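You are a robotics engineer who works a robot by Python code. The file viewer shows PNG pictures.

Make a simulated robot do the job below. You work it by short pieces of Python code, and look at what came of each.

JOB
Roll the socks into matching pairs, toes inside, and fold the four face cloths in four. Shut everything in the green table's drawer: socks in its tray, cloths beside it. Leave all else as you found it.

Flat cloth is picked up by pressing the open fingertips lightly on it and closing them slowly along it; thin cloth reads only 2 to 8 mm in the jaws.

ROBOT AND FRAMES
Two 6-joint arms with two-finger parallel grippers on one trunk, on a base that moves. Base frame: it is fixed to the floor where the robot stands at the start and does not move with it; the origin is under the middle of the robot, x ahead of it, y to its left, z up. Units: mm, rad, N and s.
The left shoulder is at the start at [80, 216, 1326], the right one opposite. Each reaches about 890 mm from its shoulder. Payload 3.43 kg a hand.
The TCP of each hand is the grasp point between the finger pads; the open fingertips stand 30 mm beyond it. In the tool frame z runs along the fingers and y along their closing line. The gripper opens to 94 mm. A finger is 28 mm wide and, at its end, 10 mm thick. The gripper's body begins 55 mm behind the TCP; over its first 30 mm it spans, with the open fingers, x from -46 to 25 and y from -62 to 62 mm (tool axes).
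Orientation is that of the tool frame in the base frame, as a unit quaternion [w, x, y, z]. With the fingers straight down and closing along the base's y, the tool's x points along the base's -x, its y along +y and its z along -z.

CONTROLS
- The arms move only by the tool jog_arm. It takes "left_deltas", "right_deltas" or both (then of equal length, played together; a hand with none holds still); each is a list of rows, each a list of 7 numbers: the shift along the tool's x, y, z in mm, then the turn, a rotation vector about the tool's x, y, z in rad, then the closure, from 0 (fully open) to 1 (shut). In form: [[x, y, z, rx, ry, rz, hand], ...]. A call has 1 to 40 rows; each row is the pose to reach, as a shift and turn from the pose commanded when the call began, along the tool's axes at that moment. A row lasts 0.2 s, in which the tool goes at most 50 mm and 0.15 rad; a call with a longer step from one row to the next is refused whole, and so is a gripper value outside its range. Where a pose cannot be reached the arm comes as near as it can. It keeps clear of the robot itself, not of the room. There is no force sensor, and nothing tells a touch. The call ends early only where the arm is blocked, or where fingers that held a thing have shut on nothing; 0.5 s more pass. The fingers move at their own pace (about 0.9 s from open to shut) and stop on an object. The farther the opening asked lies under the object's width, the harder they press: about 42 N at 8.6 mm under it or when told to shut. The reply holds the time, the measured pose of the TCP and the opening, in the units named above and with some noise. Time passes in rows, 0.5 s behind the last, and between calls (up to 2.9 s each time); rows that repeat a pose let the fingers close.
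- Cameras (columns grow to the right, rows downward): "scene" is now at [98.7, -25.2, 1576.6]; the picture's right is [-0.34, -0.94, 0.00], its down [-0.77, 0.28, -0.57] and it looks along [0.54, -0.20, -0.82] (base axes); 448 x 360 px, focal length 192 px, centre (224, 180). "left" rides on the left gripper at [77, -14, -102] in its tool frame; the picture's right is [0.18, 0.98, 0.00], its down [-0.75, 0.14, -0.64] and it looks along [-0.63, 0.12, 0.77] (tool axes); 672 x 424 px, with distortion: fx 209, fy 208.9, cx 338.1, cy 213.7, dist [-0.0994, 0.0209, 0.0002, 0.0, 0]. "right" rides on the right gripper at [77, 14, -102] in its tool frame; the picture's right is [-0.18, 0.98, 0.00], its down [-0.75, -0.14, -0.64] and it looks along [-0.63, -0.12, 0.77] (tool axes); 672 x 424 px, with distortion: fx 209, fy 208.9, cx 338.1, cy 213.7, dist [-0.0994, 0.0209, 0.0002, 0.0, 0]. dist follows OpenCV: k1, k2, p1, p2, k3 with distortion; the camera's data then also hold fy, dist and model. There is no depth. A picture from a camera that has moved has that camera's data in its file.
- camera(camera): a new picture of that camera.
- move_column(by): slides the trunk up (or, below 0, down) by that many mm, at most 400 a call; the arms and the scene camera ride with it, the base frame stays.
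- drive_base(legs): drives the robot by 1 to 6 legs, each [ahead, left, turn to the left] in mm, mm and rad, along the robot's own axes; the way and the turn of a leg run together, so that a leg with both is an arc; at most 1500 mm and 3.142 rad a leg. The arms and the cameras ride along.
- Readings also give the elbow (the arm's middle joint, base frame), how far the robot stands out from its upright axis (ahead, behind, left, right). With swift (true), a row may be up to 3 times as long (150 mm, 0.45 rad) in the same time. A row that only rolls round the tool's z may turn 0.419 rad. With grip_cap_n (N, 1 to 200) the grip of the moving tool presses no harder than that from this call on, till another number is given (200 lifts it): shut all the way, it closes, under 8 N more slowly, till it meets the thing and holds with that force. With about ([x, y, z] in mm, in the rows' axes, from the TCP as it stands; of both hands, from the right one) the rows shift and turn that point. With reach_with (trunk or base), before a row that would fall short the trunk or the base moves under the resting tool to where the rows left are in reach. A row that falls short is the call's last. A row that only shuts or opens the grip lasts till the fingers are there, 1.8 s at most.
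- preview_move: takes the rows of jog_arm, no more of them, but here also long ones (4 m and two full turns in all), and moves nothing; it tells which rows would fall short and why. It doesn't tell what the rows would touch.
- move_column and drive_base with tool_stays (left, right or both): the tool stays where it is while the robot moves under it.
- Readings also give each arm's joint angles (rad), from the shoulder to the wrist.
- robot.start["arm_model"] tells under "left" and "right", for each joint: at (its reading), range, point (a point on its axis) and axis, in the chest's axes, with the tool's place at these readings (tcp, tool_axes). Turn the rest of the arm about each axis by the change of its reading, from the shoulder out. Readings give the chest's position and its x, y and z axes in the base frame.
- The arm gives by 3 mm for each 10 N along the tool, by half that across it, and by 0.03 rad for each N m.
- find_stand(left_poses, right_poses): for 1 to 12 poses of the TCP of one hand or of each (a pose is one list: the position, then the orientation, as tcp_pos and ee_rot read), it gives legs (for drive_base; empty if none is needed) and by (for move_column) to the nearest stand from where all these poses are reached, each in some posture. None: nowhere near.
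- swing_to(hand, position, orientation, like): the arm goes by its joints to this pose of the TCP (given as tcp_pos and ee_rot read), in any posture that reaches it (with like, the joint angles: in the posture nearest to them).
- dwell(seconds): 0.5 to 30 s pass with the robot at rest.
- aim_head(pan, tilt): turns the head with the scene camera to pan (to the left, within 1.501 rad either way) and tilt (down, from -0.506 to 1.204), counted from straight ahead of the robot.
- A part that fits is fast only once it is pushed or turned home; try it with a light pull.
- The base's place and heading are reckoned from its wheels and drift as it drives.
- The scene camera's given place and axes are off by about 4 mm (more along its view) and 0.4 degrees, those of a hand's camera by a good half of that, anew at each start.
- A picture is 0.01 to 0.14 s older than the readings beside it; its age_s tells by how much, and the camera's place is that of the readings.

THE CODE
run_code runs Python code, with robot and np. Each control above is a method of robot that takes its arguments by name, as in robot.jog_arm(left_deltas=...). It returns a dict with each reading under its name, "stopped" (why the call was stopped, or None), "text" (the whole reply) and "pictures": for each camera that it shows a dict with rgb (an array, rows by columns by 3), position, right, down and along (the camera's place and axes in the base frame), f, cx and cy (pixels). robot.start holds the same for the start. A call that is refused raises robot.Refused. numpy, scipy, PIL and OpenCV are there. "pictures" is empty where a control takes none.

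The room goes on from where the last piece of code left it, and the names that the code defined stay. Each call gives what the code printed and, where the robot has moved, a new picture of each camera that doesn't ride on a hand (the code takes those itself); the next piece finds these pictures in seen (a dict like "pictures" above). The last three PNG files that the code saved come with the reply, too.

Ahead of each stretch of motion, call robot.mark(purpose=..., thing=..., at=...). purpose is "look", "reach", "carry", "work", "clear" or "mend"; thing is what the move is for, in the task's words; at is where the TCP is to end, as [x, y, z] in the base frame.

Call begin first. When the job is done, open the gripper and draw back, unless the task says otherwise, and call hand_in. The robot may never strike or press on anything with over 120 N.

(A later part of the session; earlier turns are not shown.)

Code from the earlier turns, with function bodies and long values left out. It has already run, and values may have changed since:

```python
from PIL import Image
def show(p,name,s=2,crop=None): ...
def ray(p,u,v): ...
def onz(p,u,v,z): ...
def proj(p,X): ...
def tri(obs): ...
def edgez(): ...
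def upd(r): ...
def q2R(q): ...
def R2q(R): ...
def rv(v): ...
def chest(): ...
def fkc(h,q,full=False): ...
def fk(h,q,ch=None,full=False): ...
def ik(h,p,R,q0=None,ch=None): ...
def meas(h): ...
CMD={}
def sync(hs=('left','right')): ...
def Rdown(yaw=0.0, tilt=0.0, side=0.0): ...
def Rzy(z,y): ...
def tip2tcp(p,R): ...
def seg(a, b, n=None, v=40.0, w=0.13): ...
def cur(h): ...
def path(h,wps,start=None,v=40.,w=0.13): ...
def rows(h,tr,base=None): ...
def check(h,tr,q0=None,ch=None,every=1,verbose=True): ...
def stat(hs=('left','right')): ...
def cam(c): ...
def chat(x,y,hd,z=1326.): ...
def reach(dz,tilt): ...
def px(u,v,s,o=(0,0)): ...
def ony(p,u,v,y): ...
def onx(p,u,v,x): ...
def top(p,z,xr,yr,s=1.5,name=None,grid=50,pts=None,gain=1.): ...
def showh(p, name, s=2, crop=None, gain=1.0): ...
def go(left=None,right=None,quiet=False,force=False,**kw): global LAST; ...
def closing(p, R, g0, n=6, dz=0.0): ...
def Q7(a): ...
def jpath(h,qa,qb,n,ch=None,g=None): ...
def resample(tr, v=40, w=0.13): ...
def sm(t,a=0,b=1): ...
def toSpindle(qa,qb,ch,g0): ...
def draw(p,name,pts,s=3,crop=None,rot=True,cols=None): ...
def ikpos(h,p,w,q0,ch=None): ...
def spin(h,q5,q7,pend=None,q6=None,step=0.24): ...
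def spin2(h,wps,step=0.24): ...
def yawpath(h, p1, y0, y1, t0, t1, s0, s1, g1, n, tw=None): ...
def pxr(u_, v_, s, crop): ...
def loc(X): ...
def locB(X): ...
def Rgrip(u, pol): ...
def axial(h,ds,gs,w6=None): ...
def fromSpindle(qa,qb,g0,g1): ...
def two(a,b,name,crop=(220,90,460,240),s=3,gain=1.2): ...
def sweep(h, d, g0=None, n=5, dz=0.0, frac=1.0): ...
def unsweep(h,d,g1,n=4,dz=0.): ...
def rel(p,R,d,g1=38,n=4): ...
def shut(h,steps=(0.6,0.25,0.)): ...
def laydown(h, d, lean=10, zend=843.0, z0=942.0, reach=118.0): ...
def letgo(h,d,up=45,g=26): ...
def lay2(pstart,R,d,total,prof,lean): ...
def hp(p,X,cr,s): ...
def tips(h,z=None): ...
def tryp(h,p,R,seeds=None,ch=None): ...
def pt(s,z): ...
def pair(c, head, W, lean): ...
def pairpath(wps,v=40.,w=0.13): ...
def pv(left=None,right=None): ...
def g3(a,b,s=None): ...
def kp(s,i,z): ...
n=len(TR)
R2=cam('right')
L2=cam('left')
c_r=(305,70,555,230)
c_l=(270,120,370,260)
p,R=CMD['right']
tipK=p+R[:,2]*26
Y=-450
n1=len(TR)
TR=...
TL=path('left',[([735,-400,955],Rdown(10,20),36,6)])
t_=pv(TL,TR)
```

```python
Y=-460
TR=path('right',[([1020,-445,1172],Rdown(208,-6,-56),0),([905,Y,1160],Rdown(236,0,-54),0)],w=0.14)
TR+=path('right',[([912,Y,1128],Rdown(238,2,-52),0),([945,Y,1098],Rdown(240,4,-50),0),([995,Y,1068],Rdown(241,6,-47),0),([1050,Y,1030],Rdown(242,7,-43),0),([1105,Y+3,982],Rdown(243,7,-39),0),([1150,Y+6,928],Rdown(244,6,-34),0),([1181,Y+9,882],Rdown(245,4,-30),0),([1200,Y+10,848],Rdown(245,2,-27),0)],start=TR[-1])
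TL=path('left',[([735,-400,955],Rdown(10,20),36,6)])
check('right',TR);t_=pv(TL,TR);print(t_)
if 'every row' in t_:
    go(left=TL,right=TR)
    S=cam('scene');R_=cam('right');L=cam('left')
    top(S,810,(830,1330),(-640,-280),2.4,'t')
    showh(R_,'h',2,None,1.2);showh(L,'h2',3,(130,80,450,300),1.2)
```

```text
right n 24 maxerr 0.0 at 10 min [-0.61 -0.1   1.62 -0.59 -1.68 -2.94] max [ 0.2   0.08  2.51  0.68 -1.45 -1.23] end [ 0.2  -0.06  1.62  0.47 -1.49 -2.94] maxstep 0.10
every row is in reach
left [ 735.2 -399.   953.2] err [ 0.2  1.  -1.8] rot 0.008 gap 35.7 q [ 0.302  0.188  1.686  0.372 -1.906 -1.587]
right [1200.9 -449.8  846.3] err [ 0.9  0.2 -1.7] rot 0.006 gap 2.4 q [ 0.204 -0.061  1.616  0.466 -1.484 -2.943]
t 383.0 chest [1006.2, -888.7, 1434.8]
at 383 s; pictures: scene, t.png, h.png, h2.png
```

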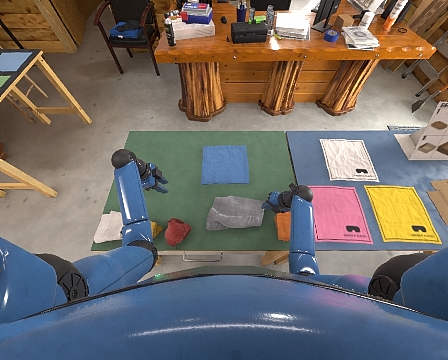

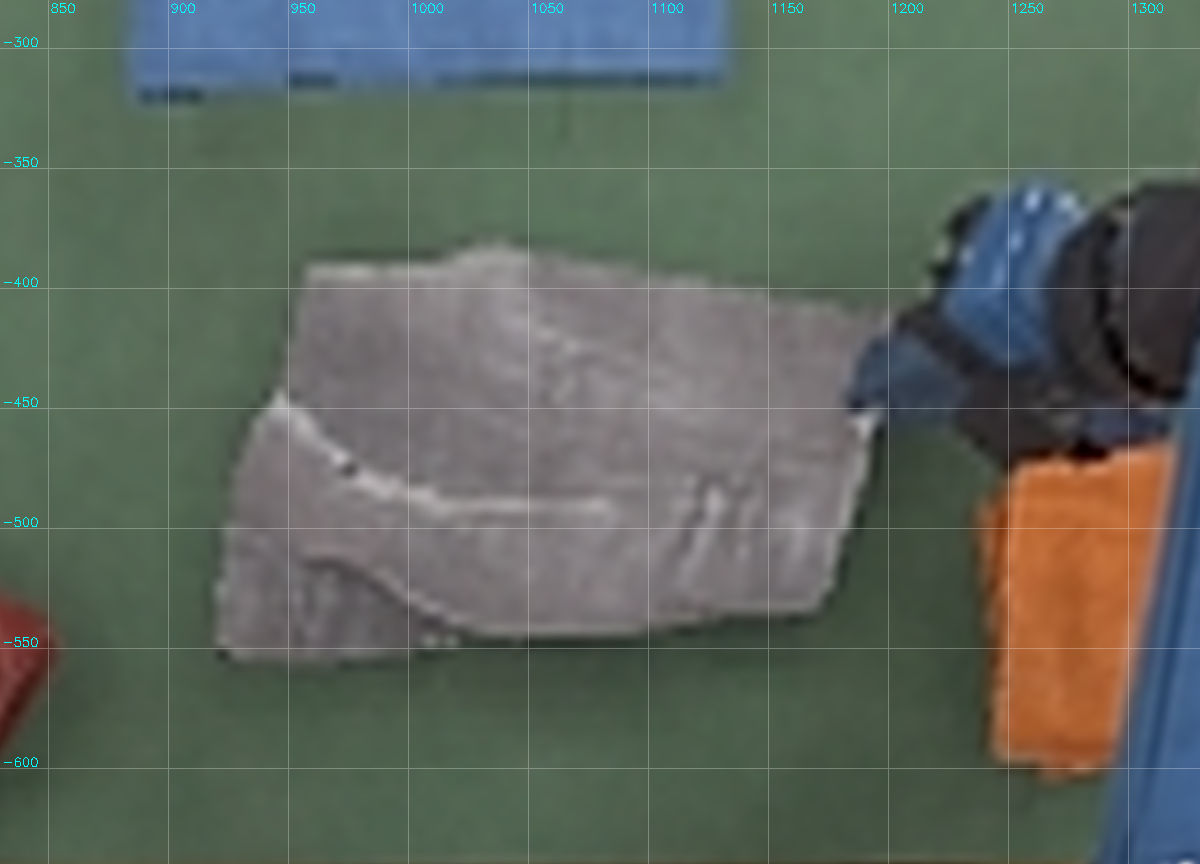

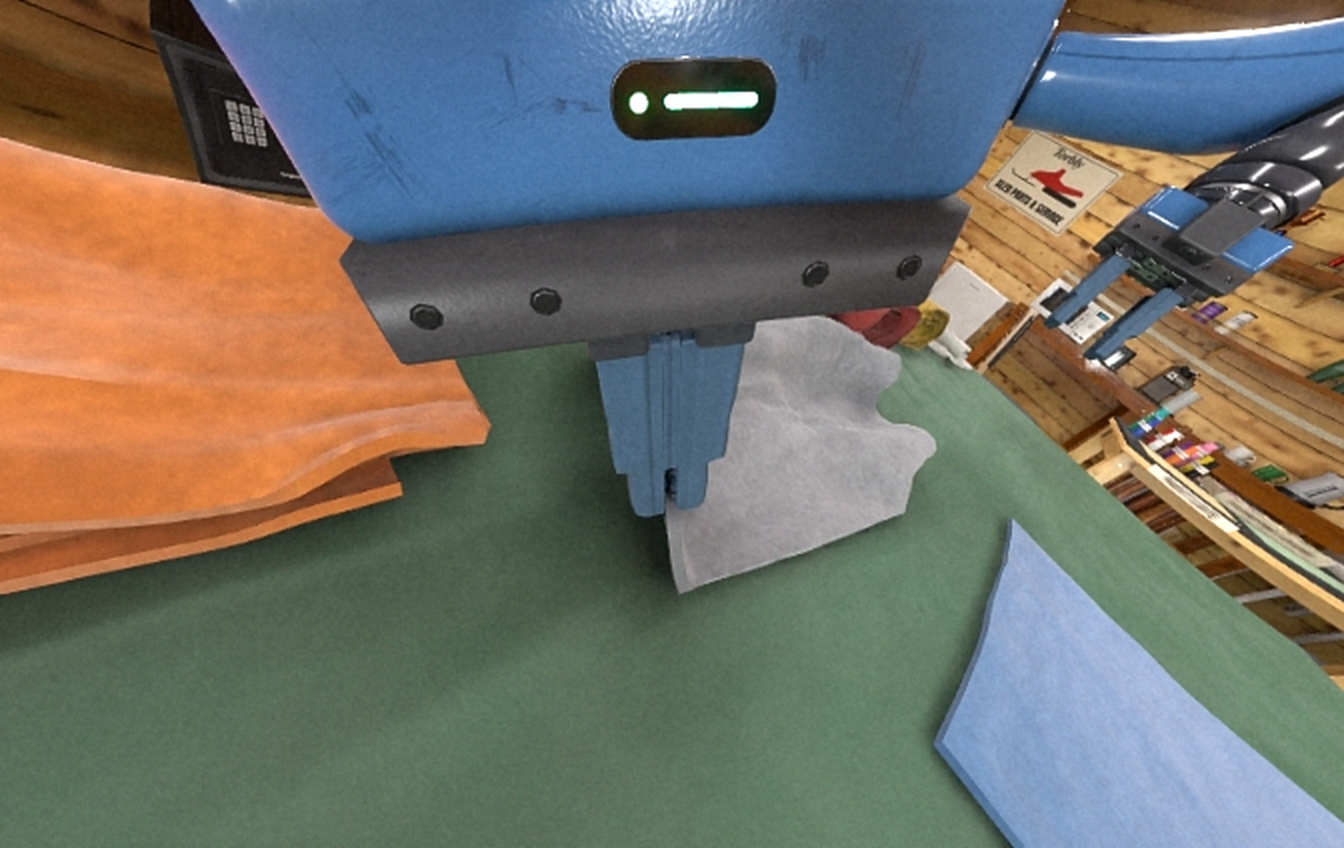

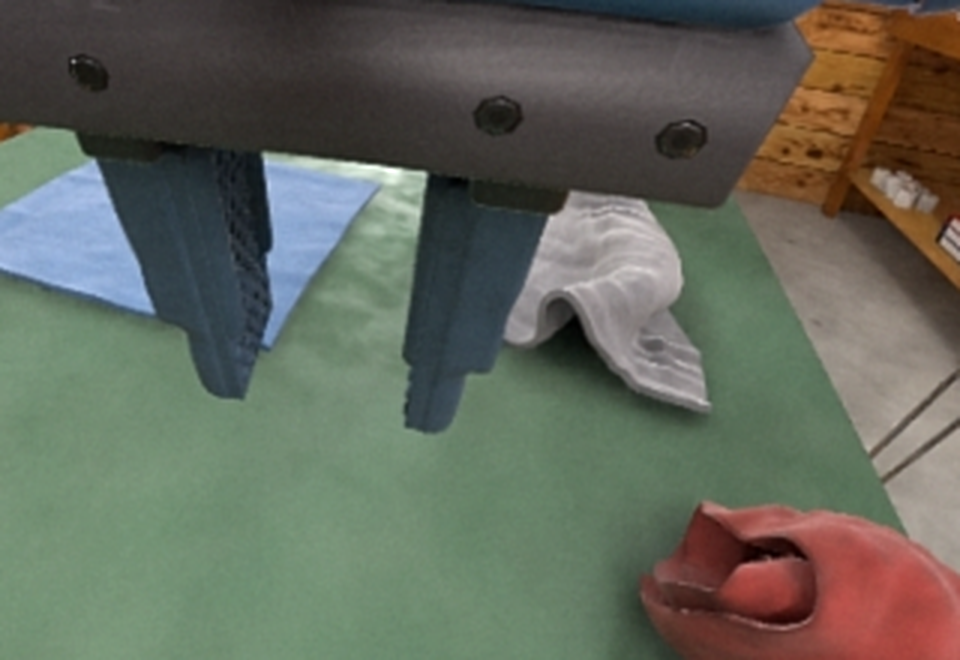

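```python
robot.mark(purpose='reach',thing='grey face cloth: two neighbouring corners',at=[1181,-424,832])
p,R=CMD['right'];zt=R[:,2]
TR=[(p-zt*3.5,R,14.),(p-zt*14+[0,0,2],R,28.),(p-zt*30+[0,0,16],R,36.)]
TR+=path('right',[([1200,-436,905],Rdown(205,0,-10),36),([1182,-424,885],Rdown(173),36)],start=TR[-1],w=0.145)
n=len(TR)
TL=path('left',[([930,-400,925],Rdown(0,3),36,n-3),([974,-403,885],Rdown(-3),36,3)])
go(left=TL,right=TR)
S=cam('scene');R_=cam('right');L=cam('left')
a=top(L,807,(915,1045),(-470,-340),5,None,pts=tips('left'),gain=1.15);b=top(R_,807,(1115,1245),(-490,-360),5,None,pts=tips('right'),gain=1.15)
Image.fromarray(np.hstack([a,b])).save('t2.png')
two(L,R_,'h',crop=(180,20,500,240),s=2.4)
```

```text
left [ 974.5 -403.8  884.2] err [ 0.5 -0.8 -0.8] rot 0.008 gap 35.7 q [-0.428  0.255  1.419  0.005 -1.677 -1.203]
right [1182.5 -424.3  884.5] err [ 0.5 -0.3 -0.5] rot 0.006 gap 36.3 q [-0.099  0.084  1.642 -0.003 -1.73  -1.347]
t 386.6 chest [1005.8, -889.2, 1434.8]
at 387 s; pictures: scene, t2.png, h.png
```

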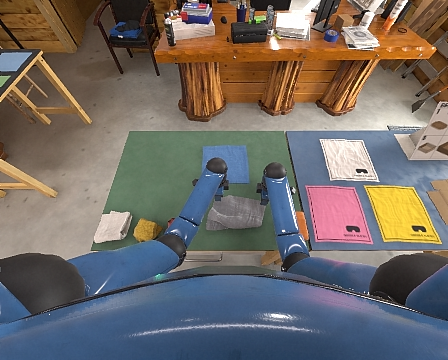

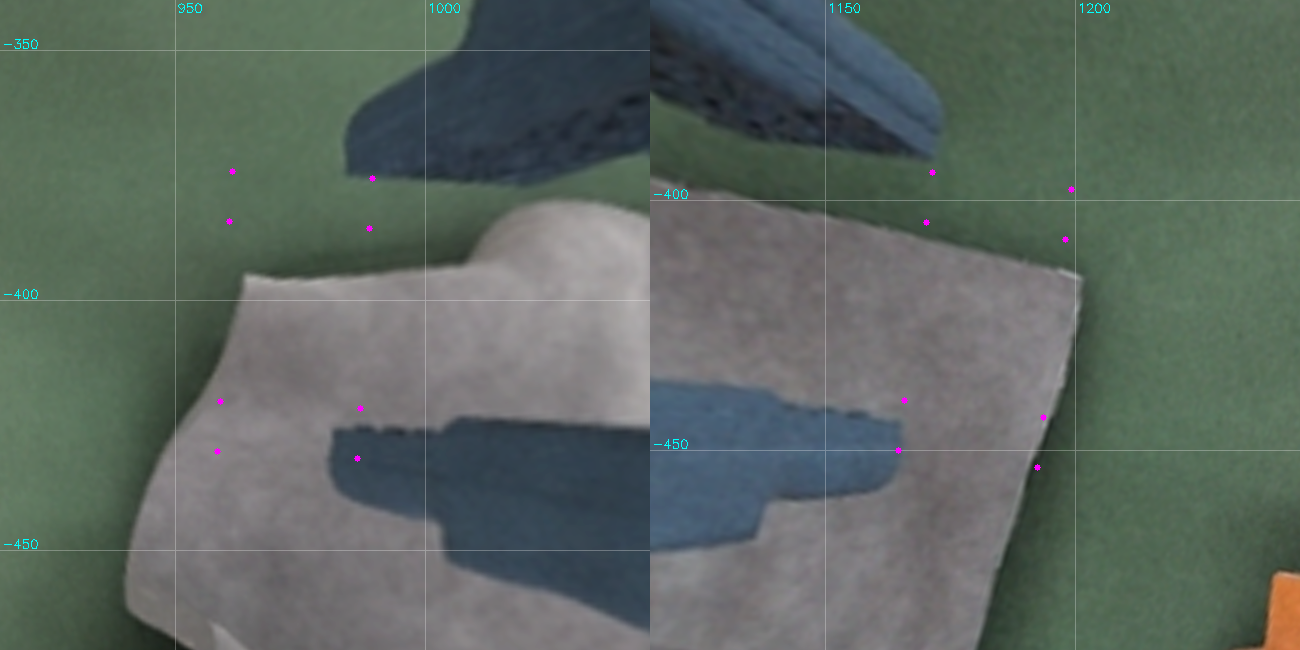

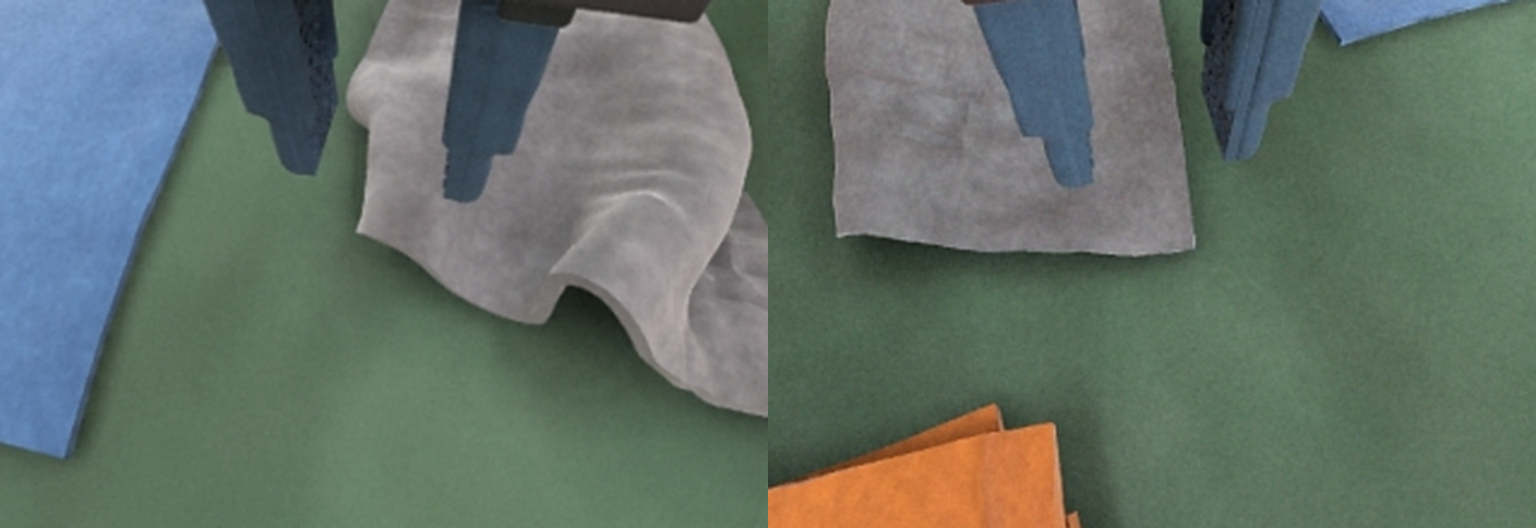

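```python
Lp=np.array([976.,-407,832]);Rp=np.array([1181.,-424.5,832])
go(left=path('left',[(Lp+[0,0,14],Rdown(-3),36,1),(Lp,None,None,1),(None,None,None,1)]),right=path('right',[(Rp+[0,0,14],Rdown(170),36,1),(Rp,None,None,1),(None,None,None,1)]))
go(left=shut('left',(0.5,0.)),right=shut('right',(0.5,0.)))
Lc=cam('left');Rc=cam('right');two(Lc,Rc,'h')
W=np.linalg.norm((Rp-Lp)[:2]);print(W)
XC=1012
up=[([1077,-420,870],-4.5,W,2),([1065,-440,950],-3,W+1,15),([1035,-468,1040],-1,W+3,30),([XC,-480,1086],0,W+4,38)]
down=[([XC,-497,1061],0,W+4,32),([XC,-532,1037],0,W+4,24),([XC,-575,1010],0,W+4,14),([XC,-620,979],0,W+4,6),([XC,-655,946],0,W+4,0)]
TL,TR=pairpath(up+down);print(len(TL),pv(TL,TR))
```

```text
left [ 976.5 -407.4  833.3] err [ 0.5 -0.4  1.3] rot 0.010 gap 35.7 q [-0.433  0.265  1.243  0.005 -1.513 -1.196]
right [1181.5 -423.8  833. ] err [0.5 0.7 1. ] rot 0.006 gap 36.3 q [-0.103  0.094  1.466 -0.003 -1.566 -1.293]
t 387.6 chest [1005.8, -890.1, 1435.0]
left [ 977.  -408.4  833.6] err [ 1.  -1.4  1.6] rot 0.007 gap 6.3 q [-0.436  0.258  1.253  0.003 -1.51  -1.194]
right [1181.6 -424.7  833.2] err [ 0.6 -0.2  1.2] rot 0.004 gap 8.1 q [-0.101  0.091  1.471 -0.003 -1.566 -1.293]
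t 393.7 chest [1005.7, -890.4, 1434.9]
205.74559533559886
18 every row is in reach
at 394 s; pictures: scene, h.png
```

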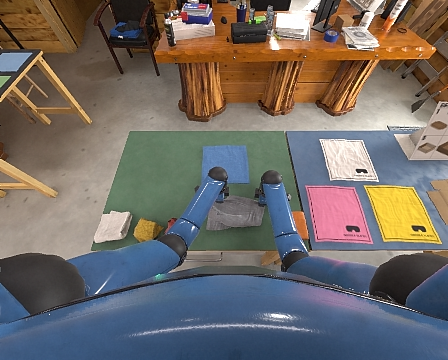

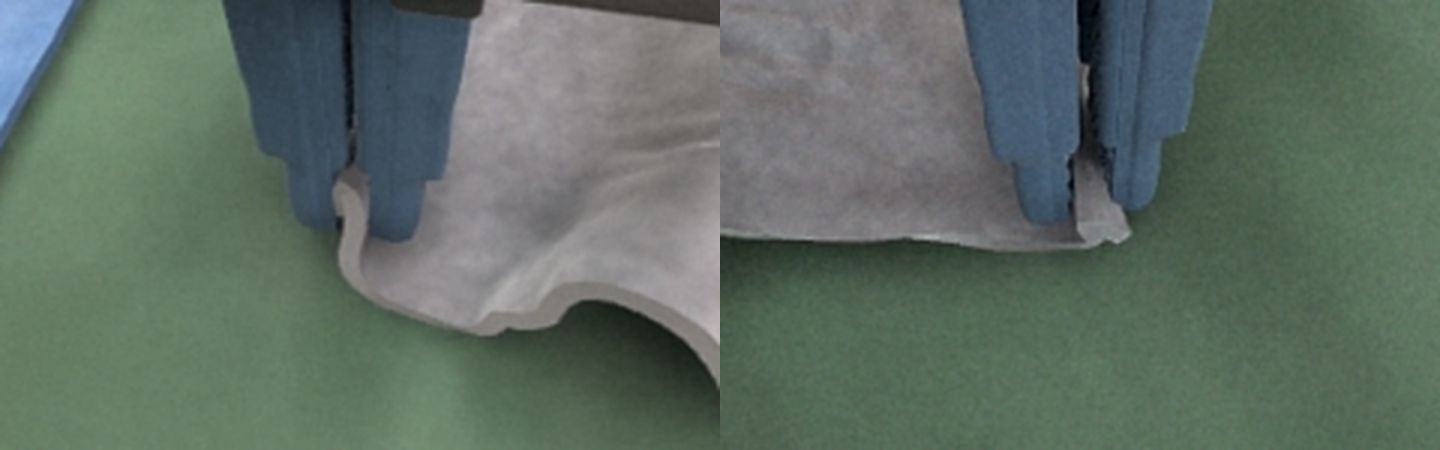

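```python
robot.mark(purpose='work',thing='grey face cloth: spread it and fold in half',at=[XC,-480,1086])
TL,TR=pairpath(up)
go(left=TL,right=TR)
S=cam('scene');R_=cam('right');L=cam('left')
two(L,R_,'h',crop=(130,0,550,300),s=1.8)
show(S,'s',6,(150,110,310,260))
```

```text
left [ 906.5 -479.9 1085.4] err [-0.6  0.1 -0.6] rot 0.009 gap 4.8 q [-0.515 -0.194  2.461 -0.298 -1.665 -1.183]
right [1117.  -479.5 1085.5] err [ 0.1  0.5 -0.5] rot 0.006 gap 3.9 q [-0.476 -0.208  2.475 -0.293 -1.662 -1.208]
t 396.1 chest [1006.1, -888.6, 1434.8]
at 398 s; pictures: scene, h.png, s.png
```

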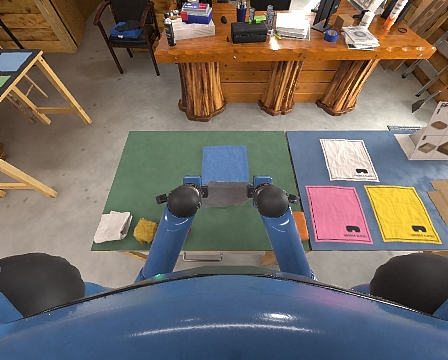

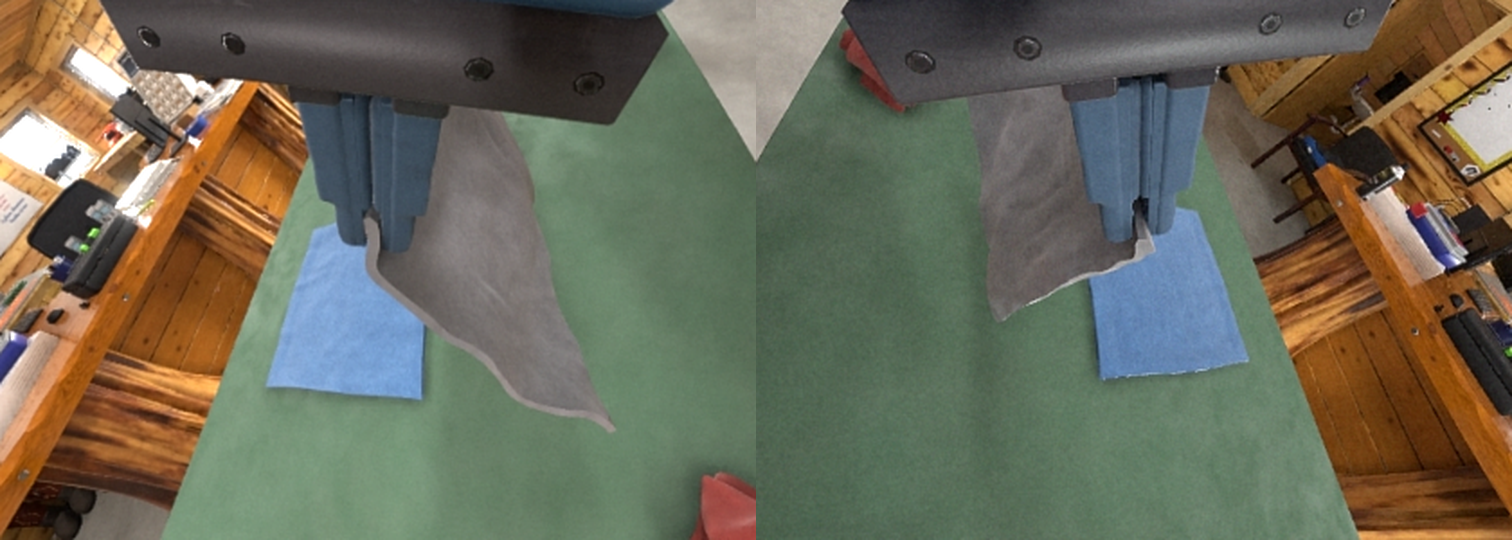

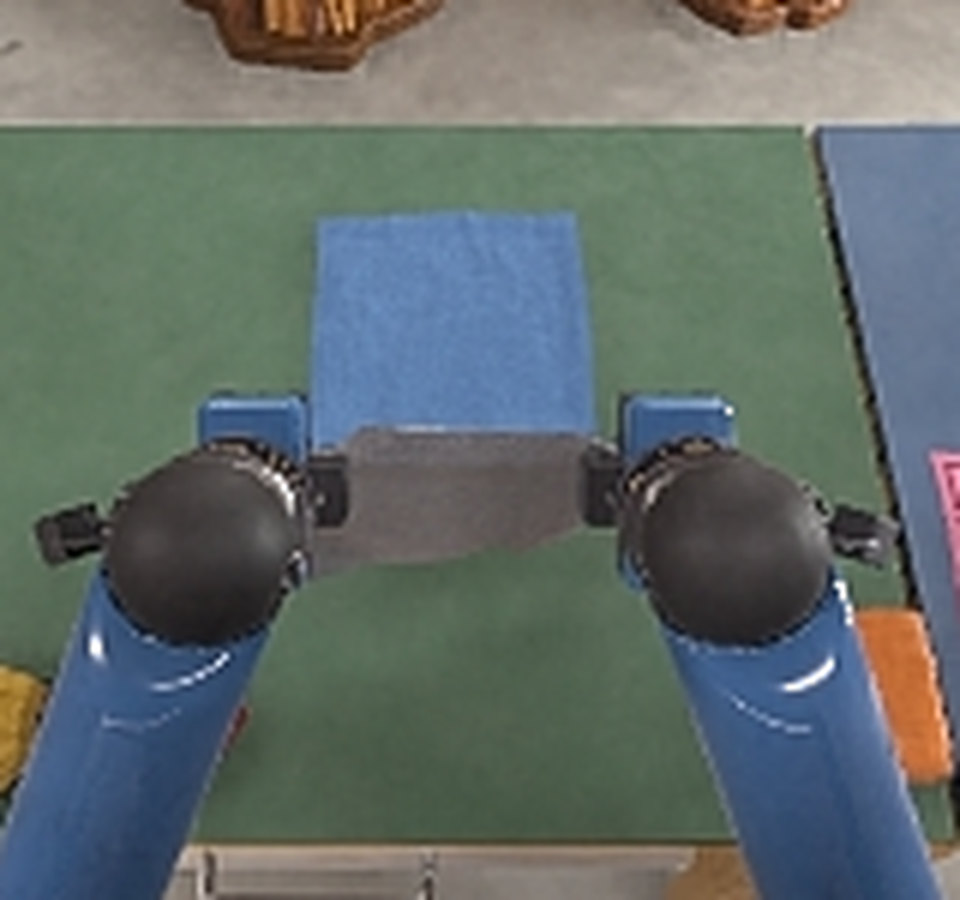

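```python
cc=(130,0,550,300)
for nm,p_,uv in(('L',L,(613,430)),('R',R_,(1000-756,320))):
    o,d=ray(p_,*pxr(*uv,1.8,cc));print(nm,[(o+d*(z-o[2])/d[2]).round().tolist() for z in(815,830,845,860)])
print('cur',CMD['left'][0]+CMD['left'][1][:,2]*28)
```

```text
L [[868.0, -491.0, 815.0], [867.0, -494.0, 830.0], [865.0, -496.0, 845.0], [863.0, -499.0, 860.0]]
R [[1077.0, -420.0, 815.0], [1082.0, -426.0, 830.0], [1087.0, -432.0, 845.0], [1092.0, -438.0, 860.0]]
cur [ 907.127 -462.761 1063.936]
at 398 s; pictures: none, as the robot has not moved
```

```python
XC=1035
down=[([XC-4,-470,1074],0,W+4,35),([XC,-492,1058],0,W+4,31),([XC,-532,1037],0,W+4,24),([XC,-575,1010],0,W+4,14),([XC,-620,980],0,W+4,6),([XC,-655,948],0,W+4,0)]
TL,TR=pairpath(down)
n=len(TL)
TL=[(p+np.array([0,5.*min(1,k/(n-2)),-6.*min(1,(k+1)/2)]),R,g) for k,(p,R,g) in enumerate(TL)]
TR=[(p+np.array([0,0,4.*min(1,(k+1)/2)]),R,g) for k,(p,R,g) in enumerate(TR)]
t_=pv(TL,TR);print(t_)
if 'every row' in t_:
    go(left=TL,right=TR)
    S=cam('scene');R_=cam('right');L=cam('left')
    a=top(L,806,(860,1190),(-690,-430),2.2,None,gain=1.15);b=top(R_,806,(860,1190),(-690,-430),2.2,None,gain=1.15)
    Image.fromarray(np.hstack([a,b])).save('t2.png')
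    two(L,R_,'h',crop=(130,0,550,300),s=1.8)
    top(S,806,(860,1190),(-690,-430),3,'t')
```

```text
every row is in reach
left [ 929.6 -650.5  941.8] err [-0.5 -0.5 -0.2] rot 0.007 gap 4.8 q [-0.724 -0.387  2.267 -0.002 -1.878 -0.855]
right [1140.  -655.7  951.4] err [ 0.1 -0.7 -0.6] rot 0.009 gap 3.9 q [-0.497 -0.499  2.367 -0.009 -1.869 -1.072]
t 401.4 chest [1006.1, -889.3, 1434.8]
at 403 s; pictures: scene, t2.png, h.png, t.png
```

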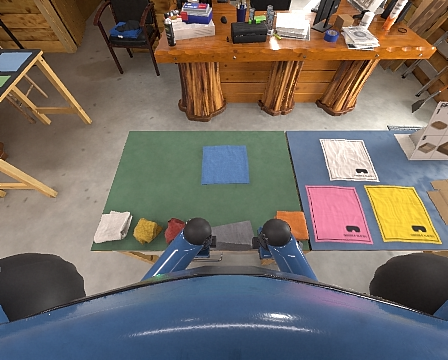

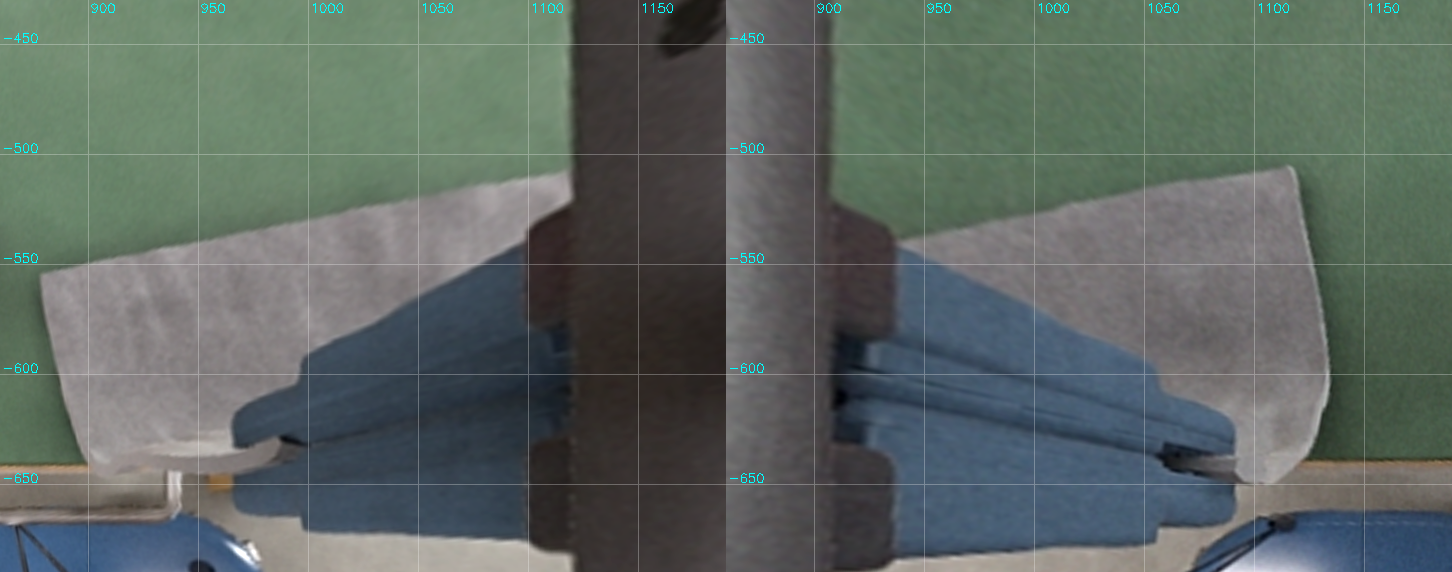

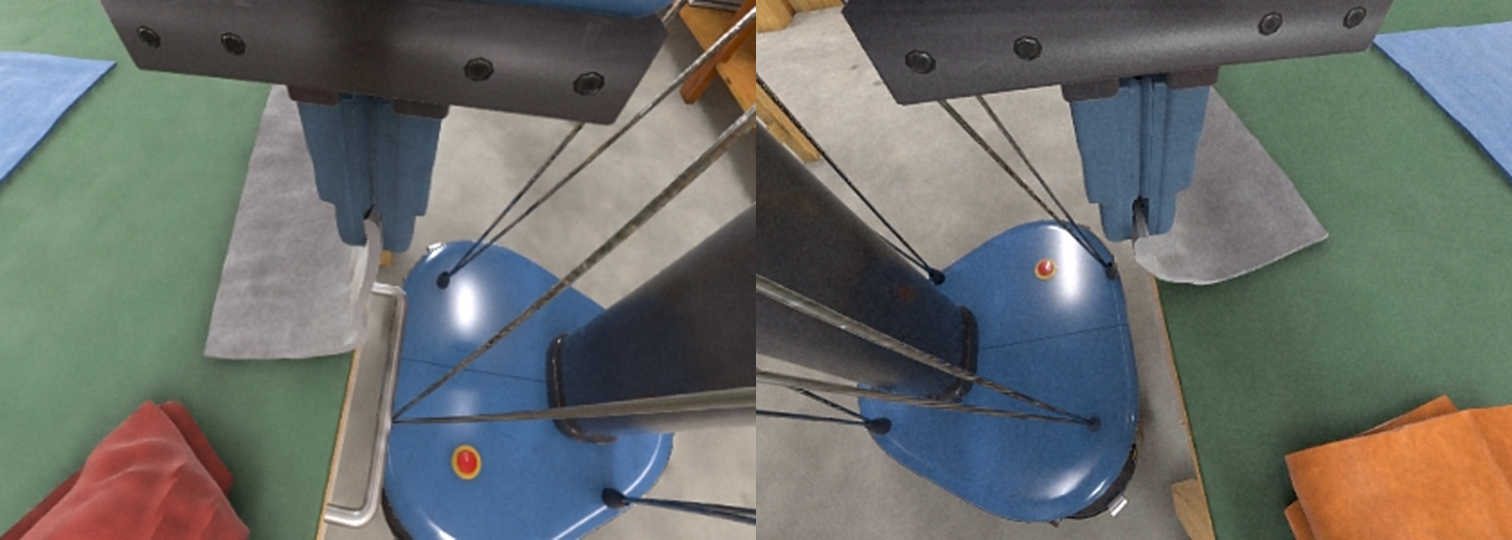

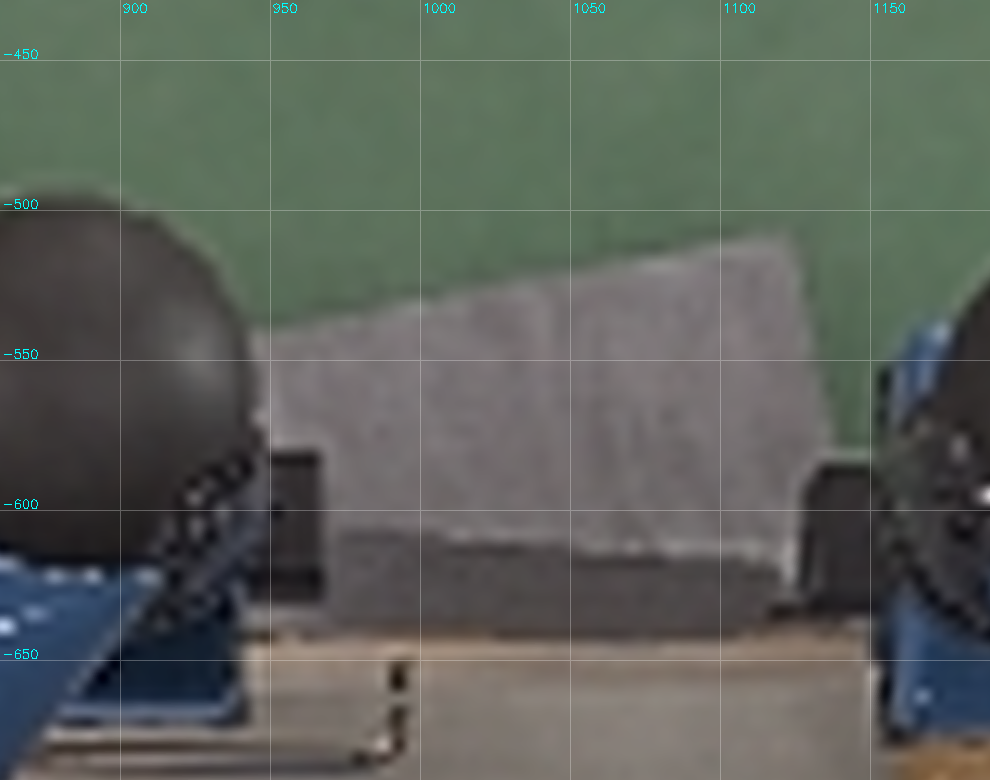

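```python
u=np.array([0.98,0.2,0]);nn=np.array([0.2,-0.98,0])
FL=np.array([878.,-554,0])+17.5*u+26*nn;FR=np.array([1118.,-505,0])-17.5*u+17*nn
def at(F,o,z): q=F+nn*o;q[2]=z;return q
TL=[(at(FL,o,z)+u*s,Rdown(y_,0,l),0.) for o,z,s,y_,l in((76,934,8,4,0),(66,922,4,8,-2),(48,904,1,11,-4),(28,884,0,11.5,-6),(10,862,0,11.5,-8),(0,845,0,11.5,-8))]
TR=[(at(FR,o,z)+u*s,Rdown(180+y_,0,-l),0.) for o,z,s,y_,l in((107,940,6,4,0),(78,925,3,8,-2),(50,906,1,11,-4),(27,884,0,11.5,-6),(9,862,0,11.5,-8),(0,845,0,11.5,-8))]
print([round(np.linalg.norm(a[0]-b[0])) for a,b in zip(TL,TR)],np.linalg.norm(CMD['left'][0]-CMD['right'][0]))
t_=pv(TL,TR);print(t_)
if 'every row' in t_:
    go(left=TL,right=TR)
    S=cam('scene');R_=cam('right');L=cam('left')
    two(L,R_,'h',crop=(160,20,520,240),s=2.1)
    top(S,810,(860,1190),(-700,-440),3,'t')
```

```text
[209, 209, 210, 210, 210, 210] 210.04336400535198
every row is in reach
left [ 900.4 -576.3  844.6] err [ 0.  -0.3 -0.4] rot 0.004 gap 4.8 q [-0.382 -0.202  1.812  0.079 -1.728 -0.984]
right [1105.1 -525.   843.9] err [ 0.8  0.2 -1.1] rot 0.007 gap 3.9 q [-0.372 -0.058  1.67   0.021 -1.751 -1.388]
t 408.4 chest [1006.1, -889.3, 1434.9]
at 410 s; pictures: scene, h.png, t.png
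```

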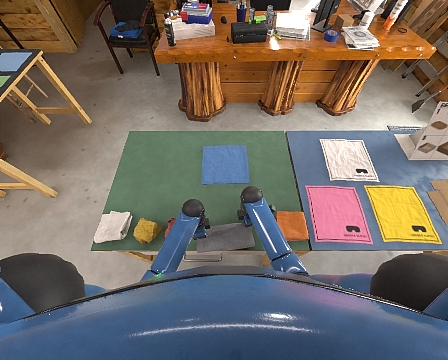

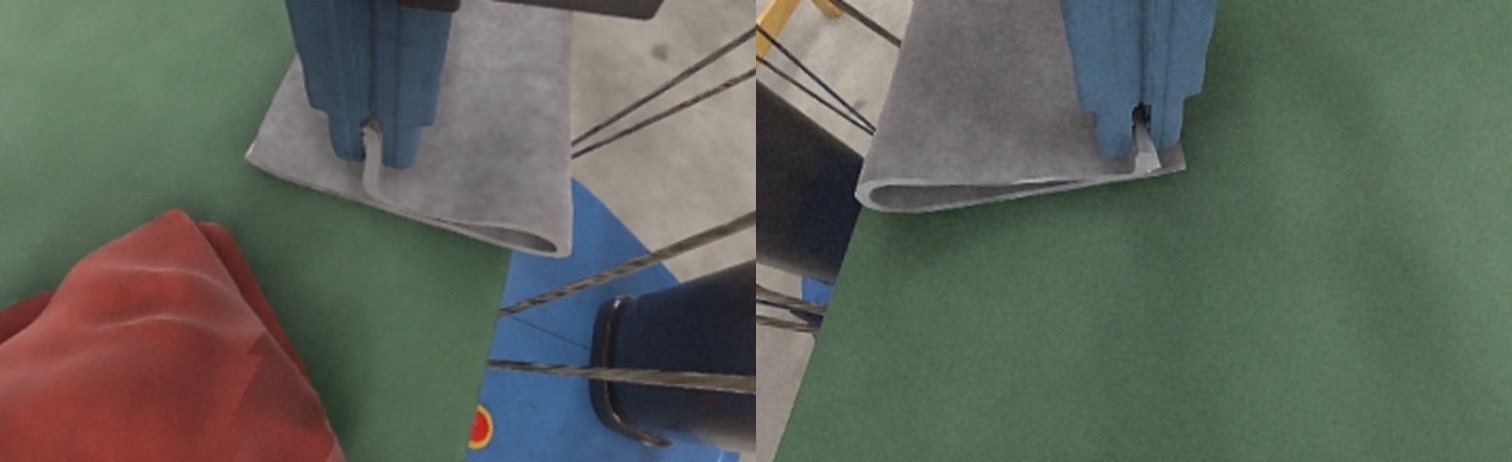

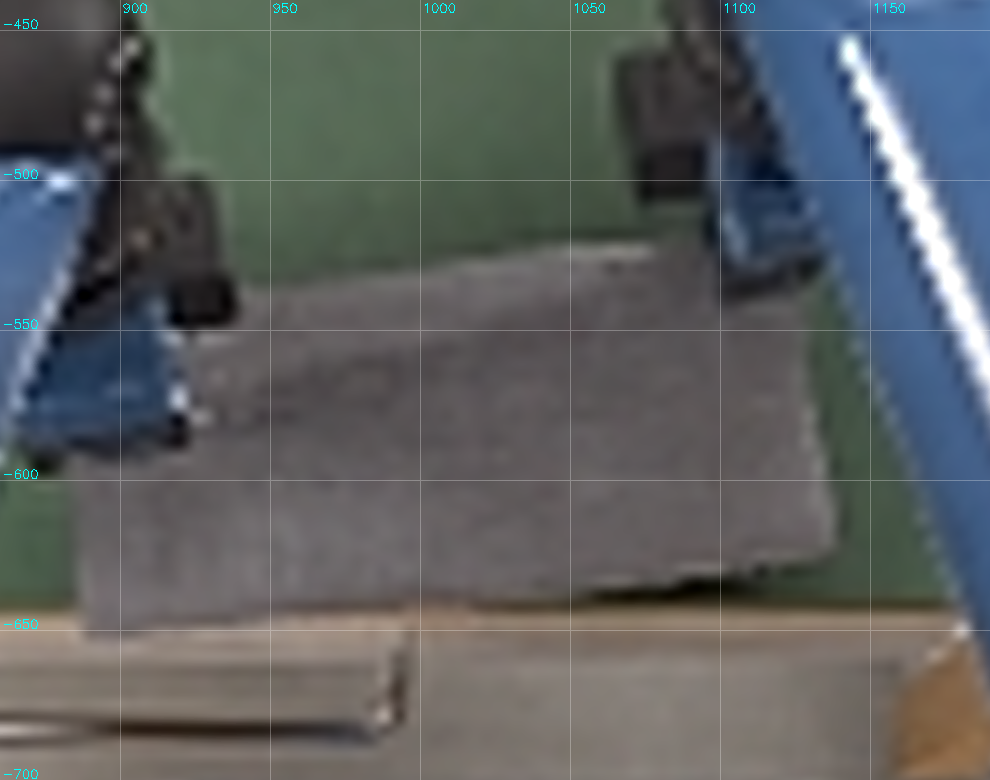

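```python
cc=(160,20,520,240)
for h,p_,pts in(('left',L,((246,156),(368,193),(368,124),(567,254))),('right',R_,((1185-756,167),(1150-756,170),(1140-756,125),(862-756,197)))):
    P_,R=CMD[h]
    for uv in pts[:1]+pts[3:]:
        o,d=ray(p_,*pxr(*uv,2.1,cc));q=o+d*(807-o[2])/d[2];print(h,uv,q.round(1),((q-P_)@u).round(1),((q-P_)@nn).round(1))
    for uv in pts[1:3]:
        o,d=ray(p_,*pxr(*uv,2.1,cc));t=(17-(R.T@(o-P_))[0])/(R.T@d)[0];q=o+d*t;print('  tool',(R.T@(q-P_)).round(1),q.round(1))
```

```text
left (246, 156) [ 874.2 -544.1  807. ] -19.3 -36.5
left (567, 254) [ 888.4 -654.6  807. ] -27.5 74.6
  tool [17.   0.4 50.4] [ 885.  -585.9  795.1]
  tool [17.  -0.6  2.1] [ 883.9 -580.3  843.1]
right (429, 167) [1118.4 -513.6  807. ] 16.2 -8.5
right (106, 197) [1126.1 -633.8  807. ] -0.3 110.9
  tool [17.  -1.3 31.9] [1121.5 -524.9  813.2]
  tool [17.   2.3  2. ] [1121.4 -524.2  843.4]
at 410 s; pictures: none, as the robot has not moved
```

```python
showh(L,'h',8,(240,100,420,220),1.5)
show(S,'s',14,(185,205,265,262))
showh(R_,'h2',3,(200,100,520,340),1.4)
```

```text
at 410 s; pictures: h.png, s.png, h2.png
```

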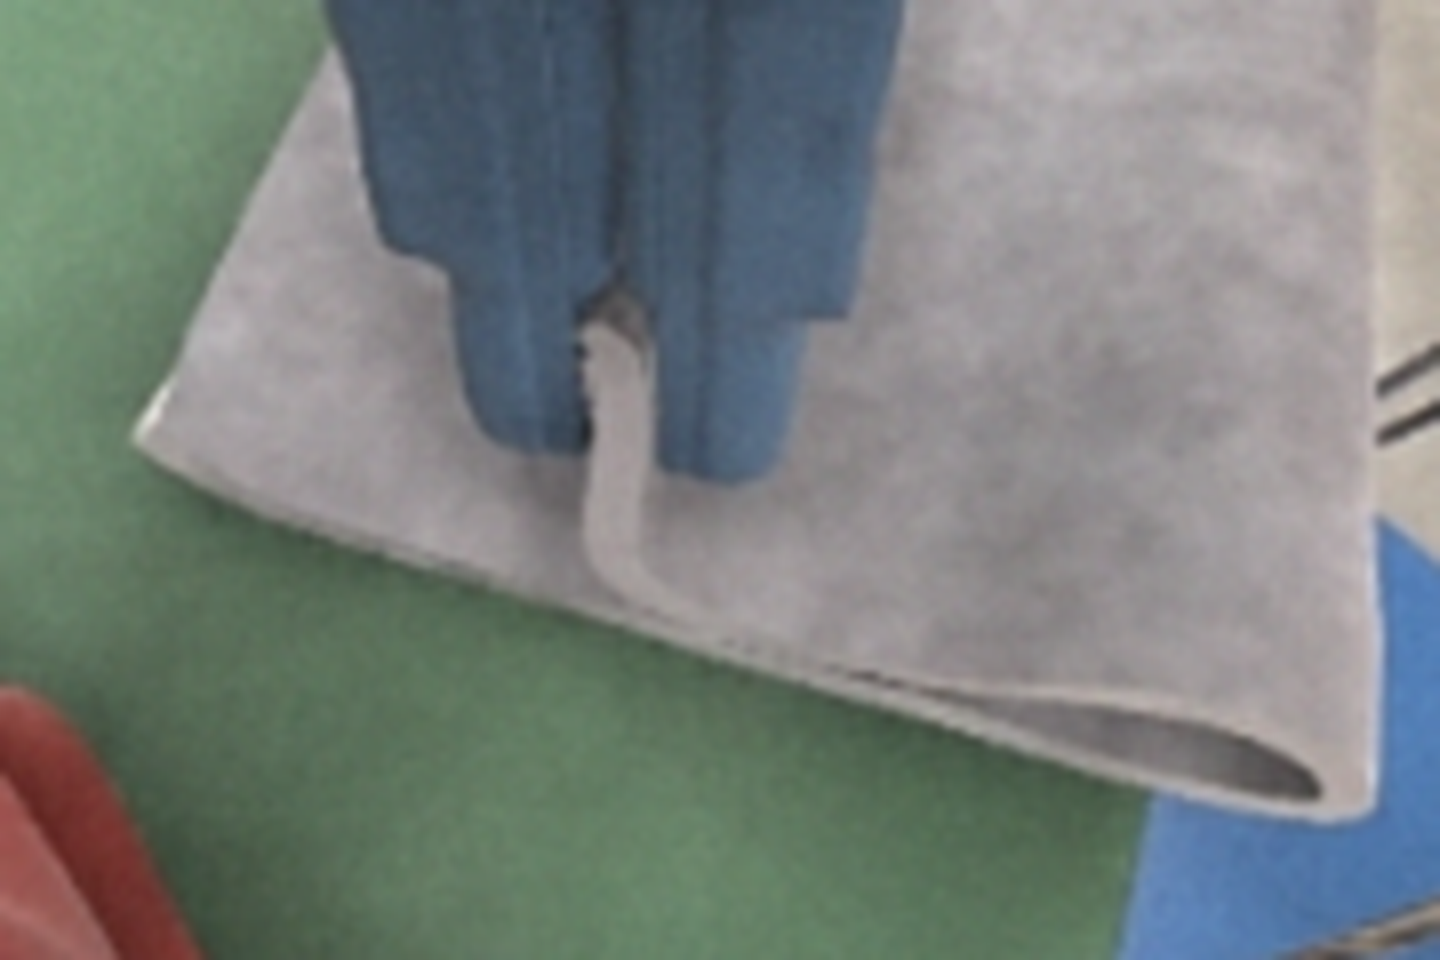

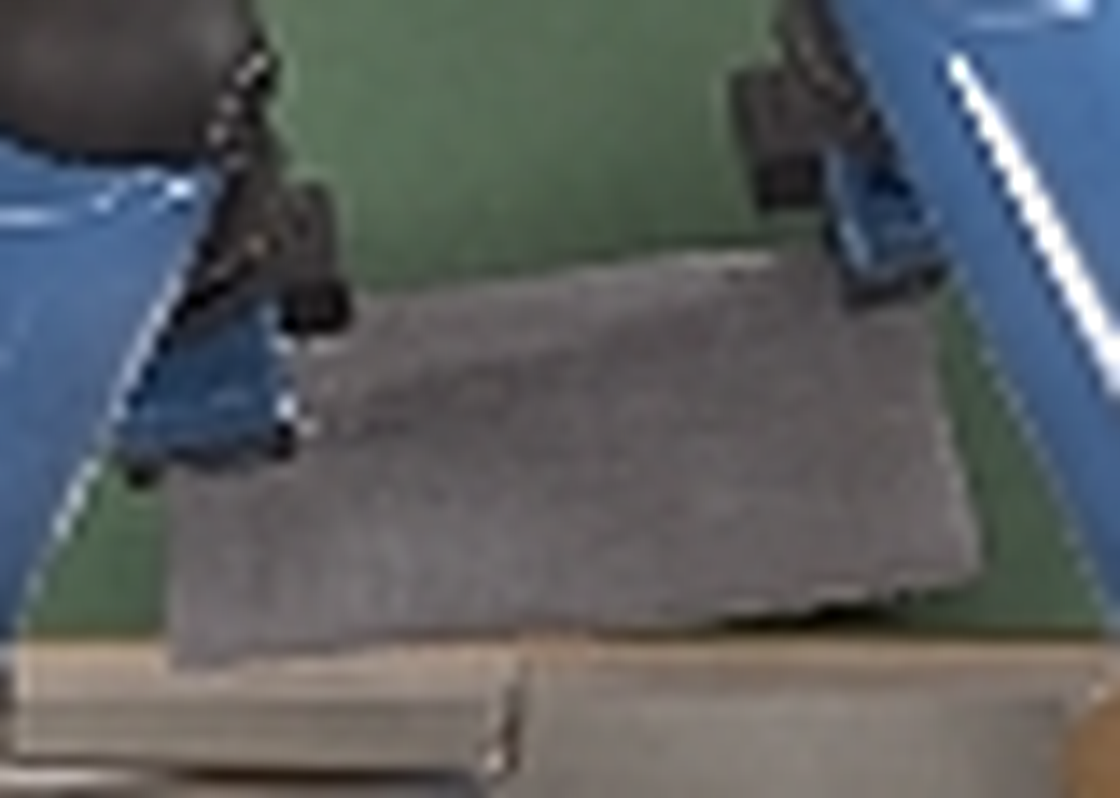

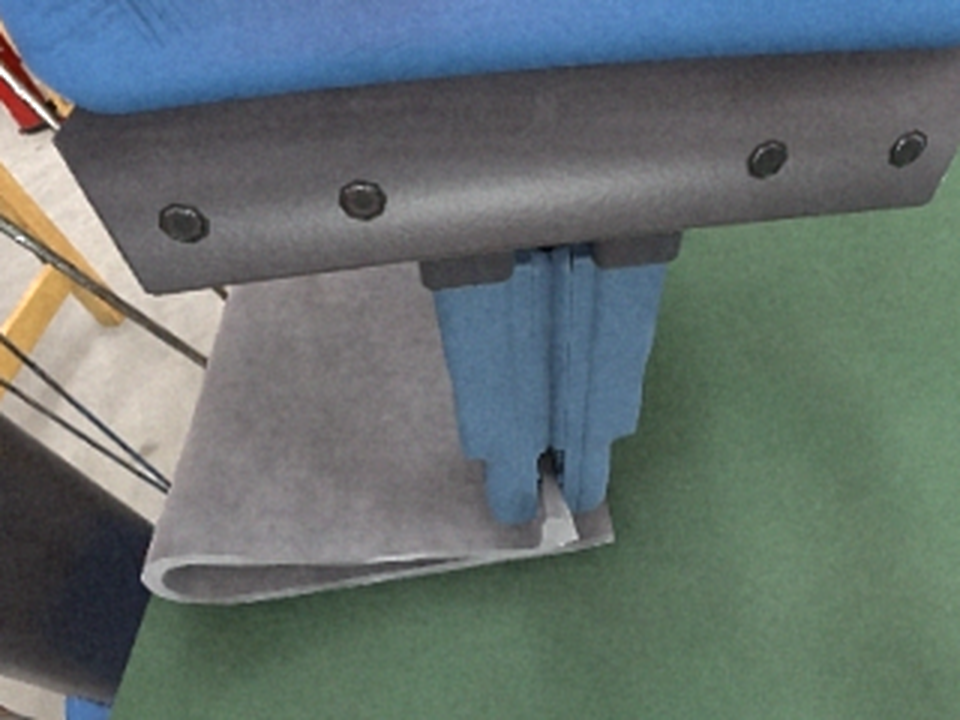

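```python
robot.mark(purpose='reach',thing='blue face cloth: its two near corners',at=[897,-305,832])
d=-nn
p,R=CMD['left'];TL=[(p+d*4+[0,0,1],R,15.),(p+d*12+[0,0,4],R,26.),(p+d*26+[0,0,14],R,26.),(p+d*42+[0,0,42],R,32.)]
p,R=CMD['right'];TR=[(p+d*4+[0,0,1],R,15.),(p+d*10+[0,0,4],R,26.),(p+d*17+[0,0,16],R,26.),(p+d*26+[0,0,45],R,32.)]
TL+=path('left',[([895,-440,915],Rdown(6),36,3),([897,-330,900],Rdown(1),36,3),([897,-306,882],Rdown(1),36,1)],start=TL[-1])
TR+=path('right',[([1108,-420,915],Rdown(186),36,3),([1115,-325,900],Rdown(181),36,3),([1116,-302,882],Rdown(181),36,1)],start=TR[-1])
go(left=TL,right=TR)
S=cam('scene');R_=cam('right');L=cam('left')
a=top(L,805,(840,970),(-370,-240),5,None,pts=tips('left'),gain=1.15);b=top(R_,805,(1050,1180),(-370,-240),5,None,pts=tips('right'),gain=1.15)
Image.fromarray(np.hstack([a,b])).save('t2.png')
top(S,810,(860,1190),(-700,-440),3,'t')
a=top(L,810,(840,1170),(-690,-430),2.2,None,gain=1.15);b=top(R_,810,(840,1170),(-690,-430),2.2,None,gain=1.15)
Image.fromarray(np.hstack([a,b])).save('t3.png')
```

```text
left [ 897.1 -306.5  881. ] err [ 0.1 -0.5 -1. ] rot 0.007 gap 34.8 q [-0.211  0.473  1.077  0.005 -1.553 -1.349]
right [1117.  -302.5  880.7] err [ 1.  -0.5 -1.3] rot 0.007 gap 35.1 q [-0.202  0.483  1.061 -0.003 -1.548 -1.382]
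t 413.9 chest [1005.9, -889.5, 1434.8]
at 414 s; pictures: scene, t2.png, t.png, t3.png
```

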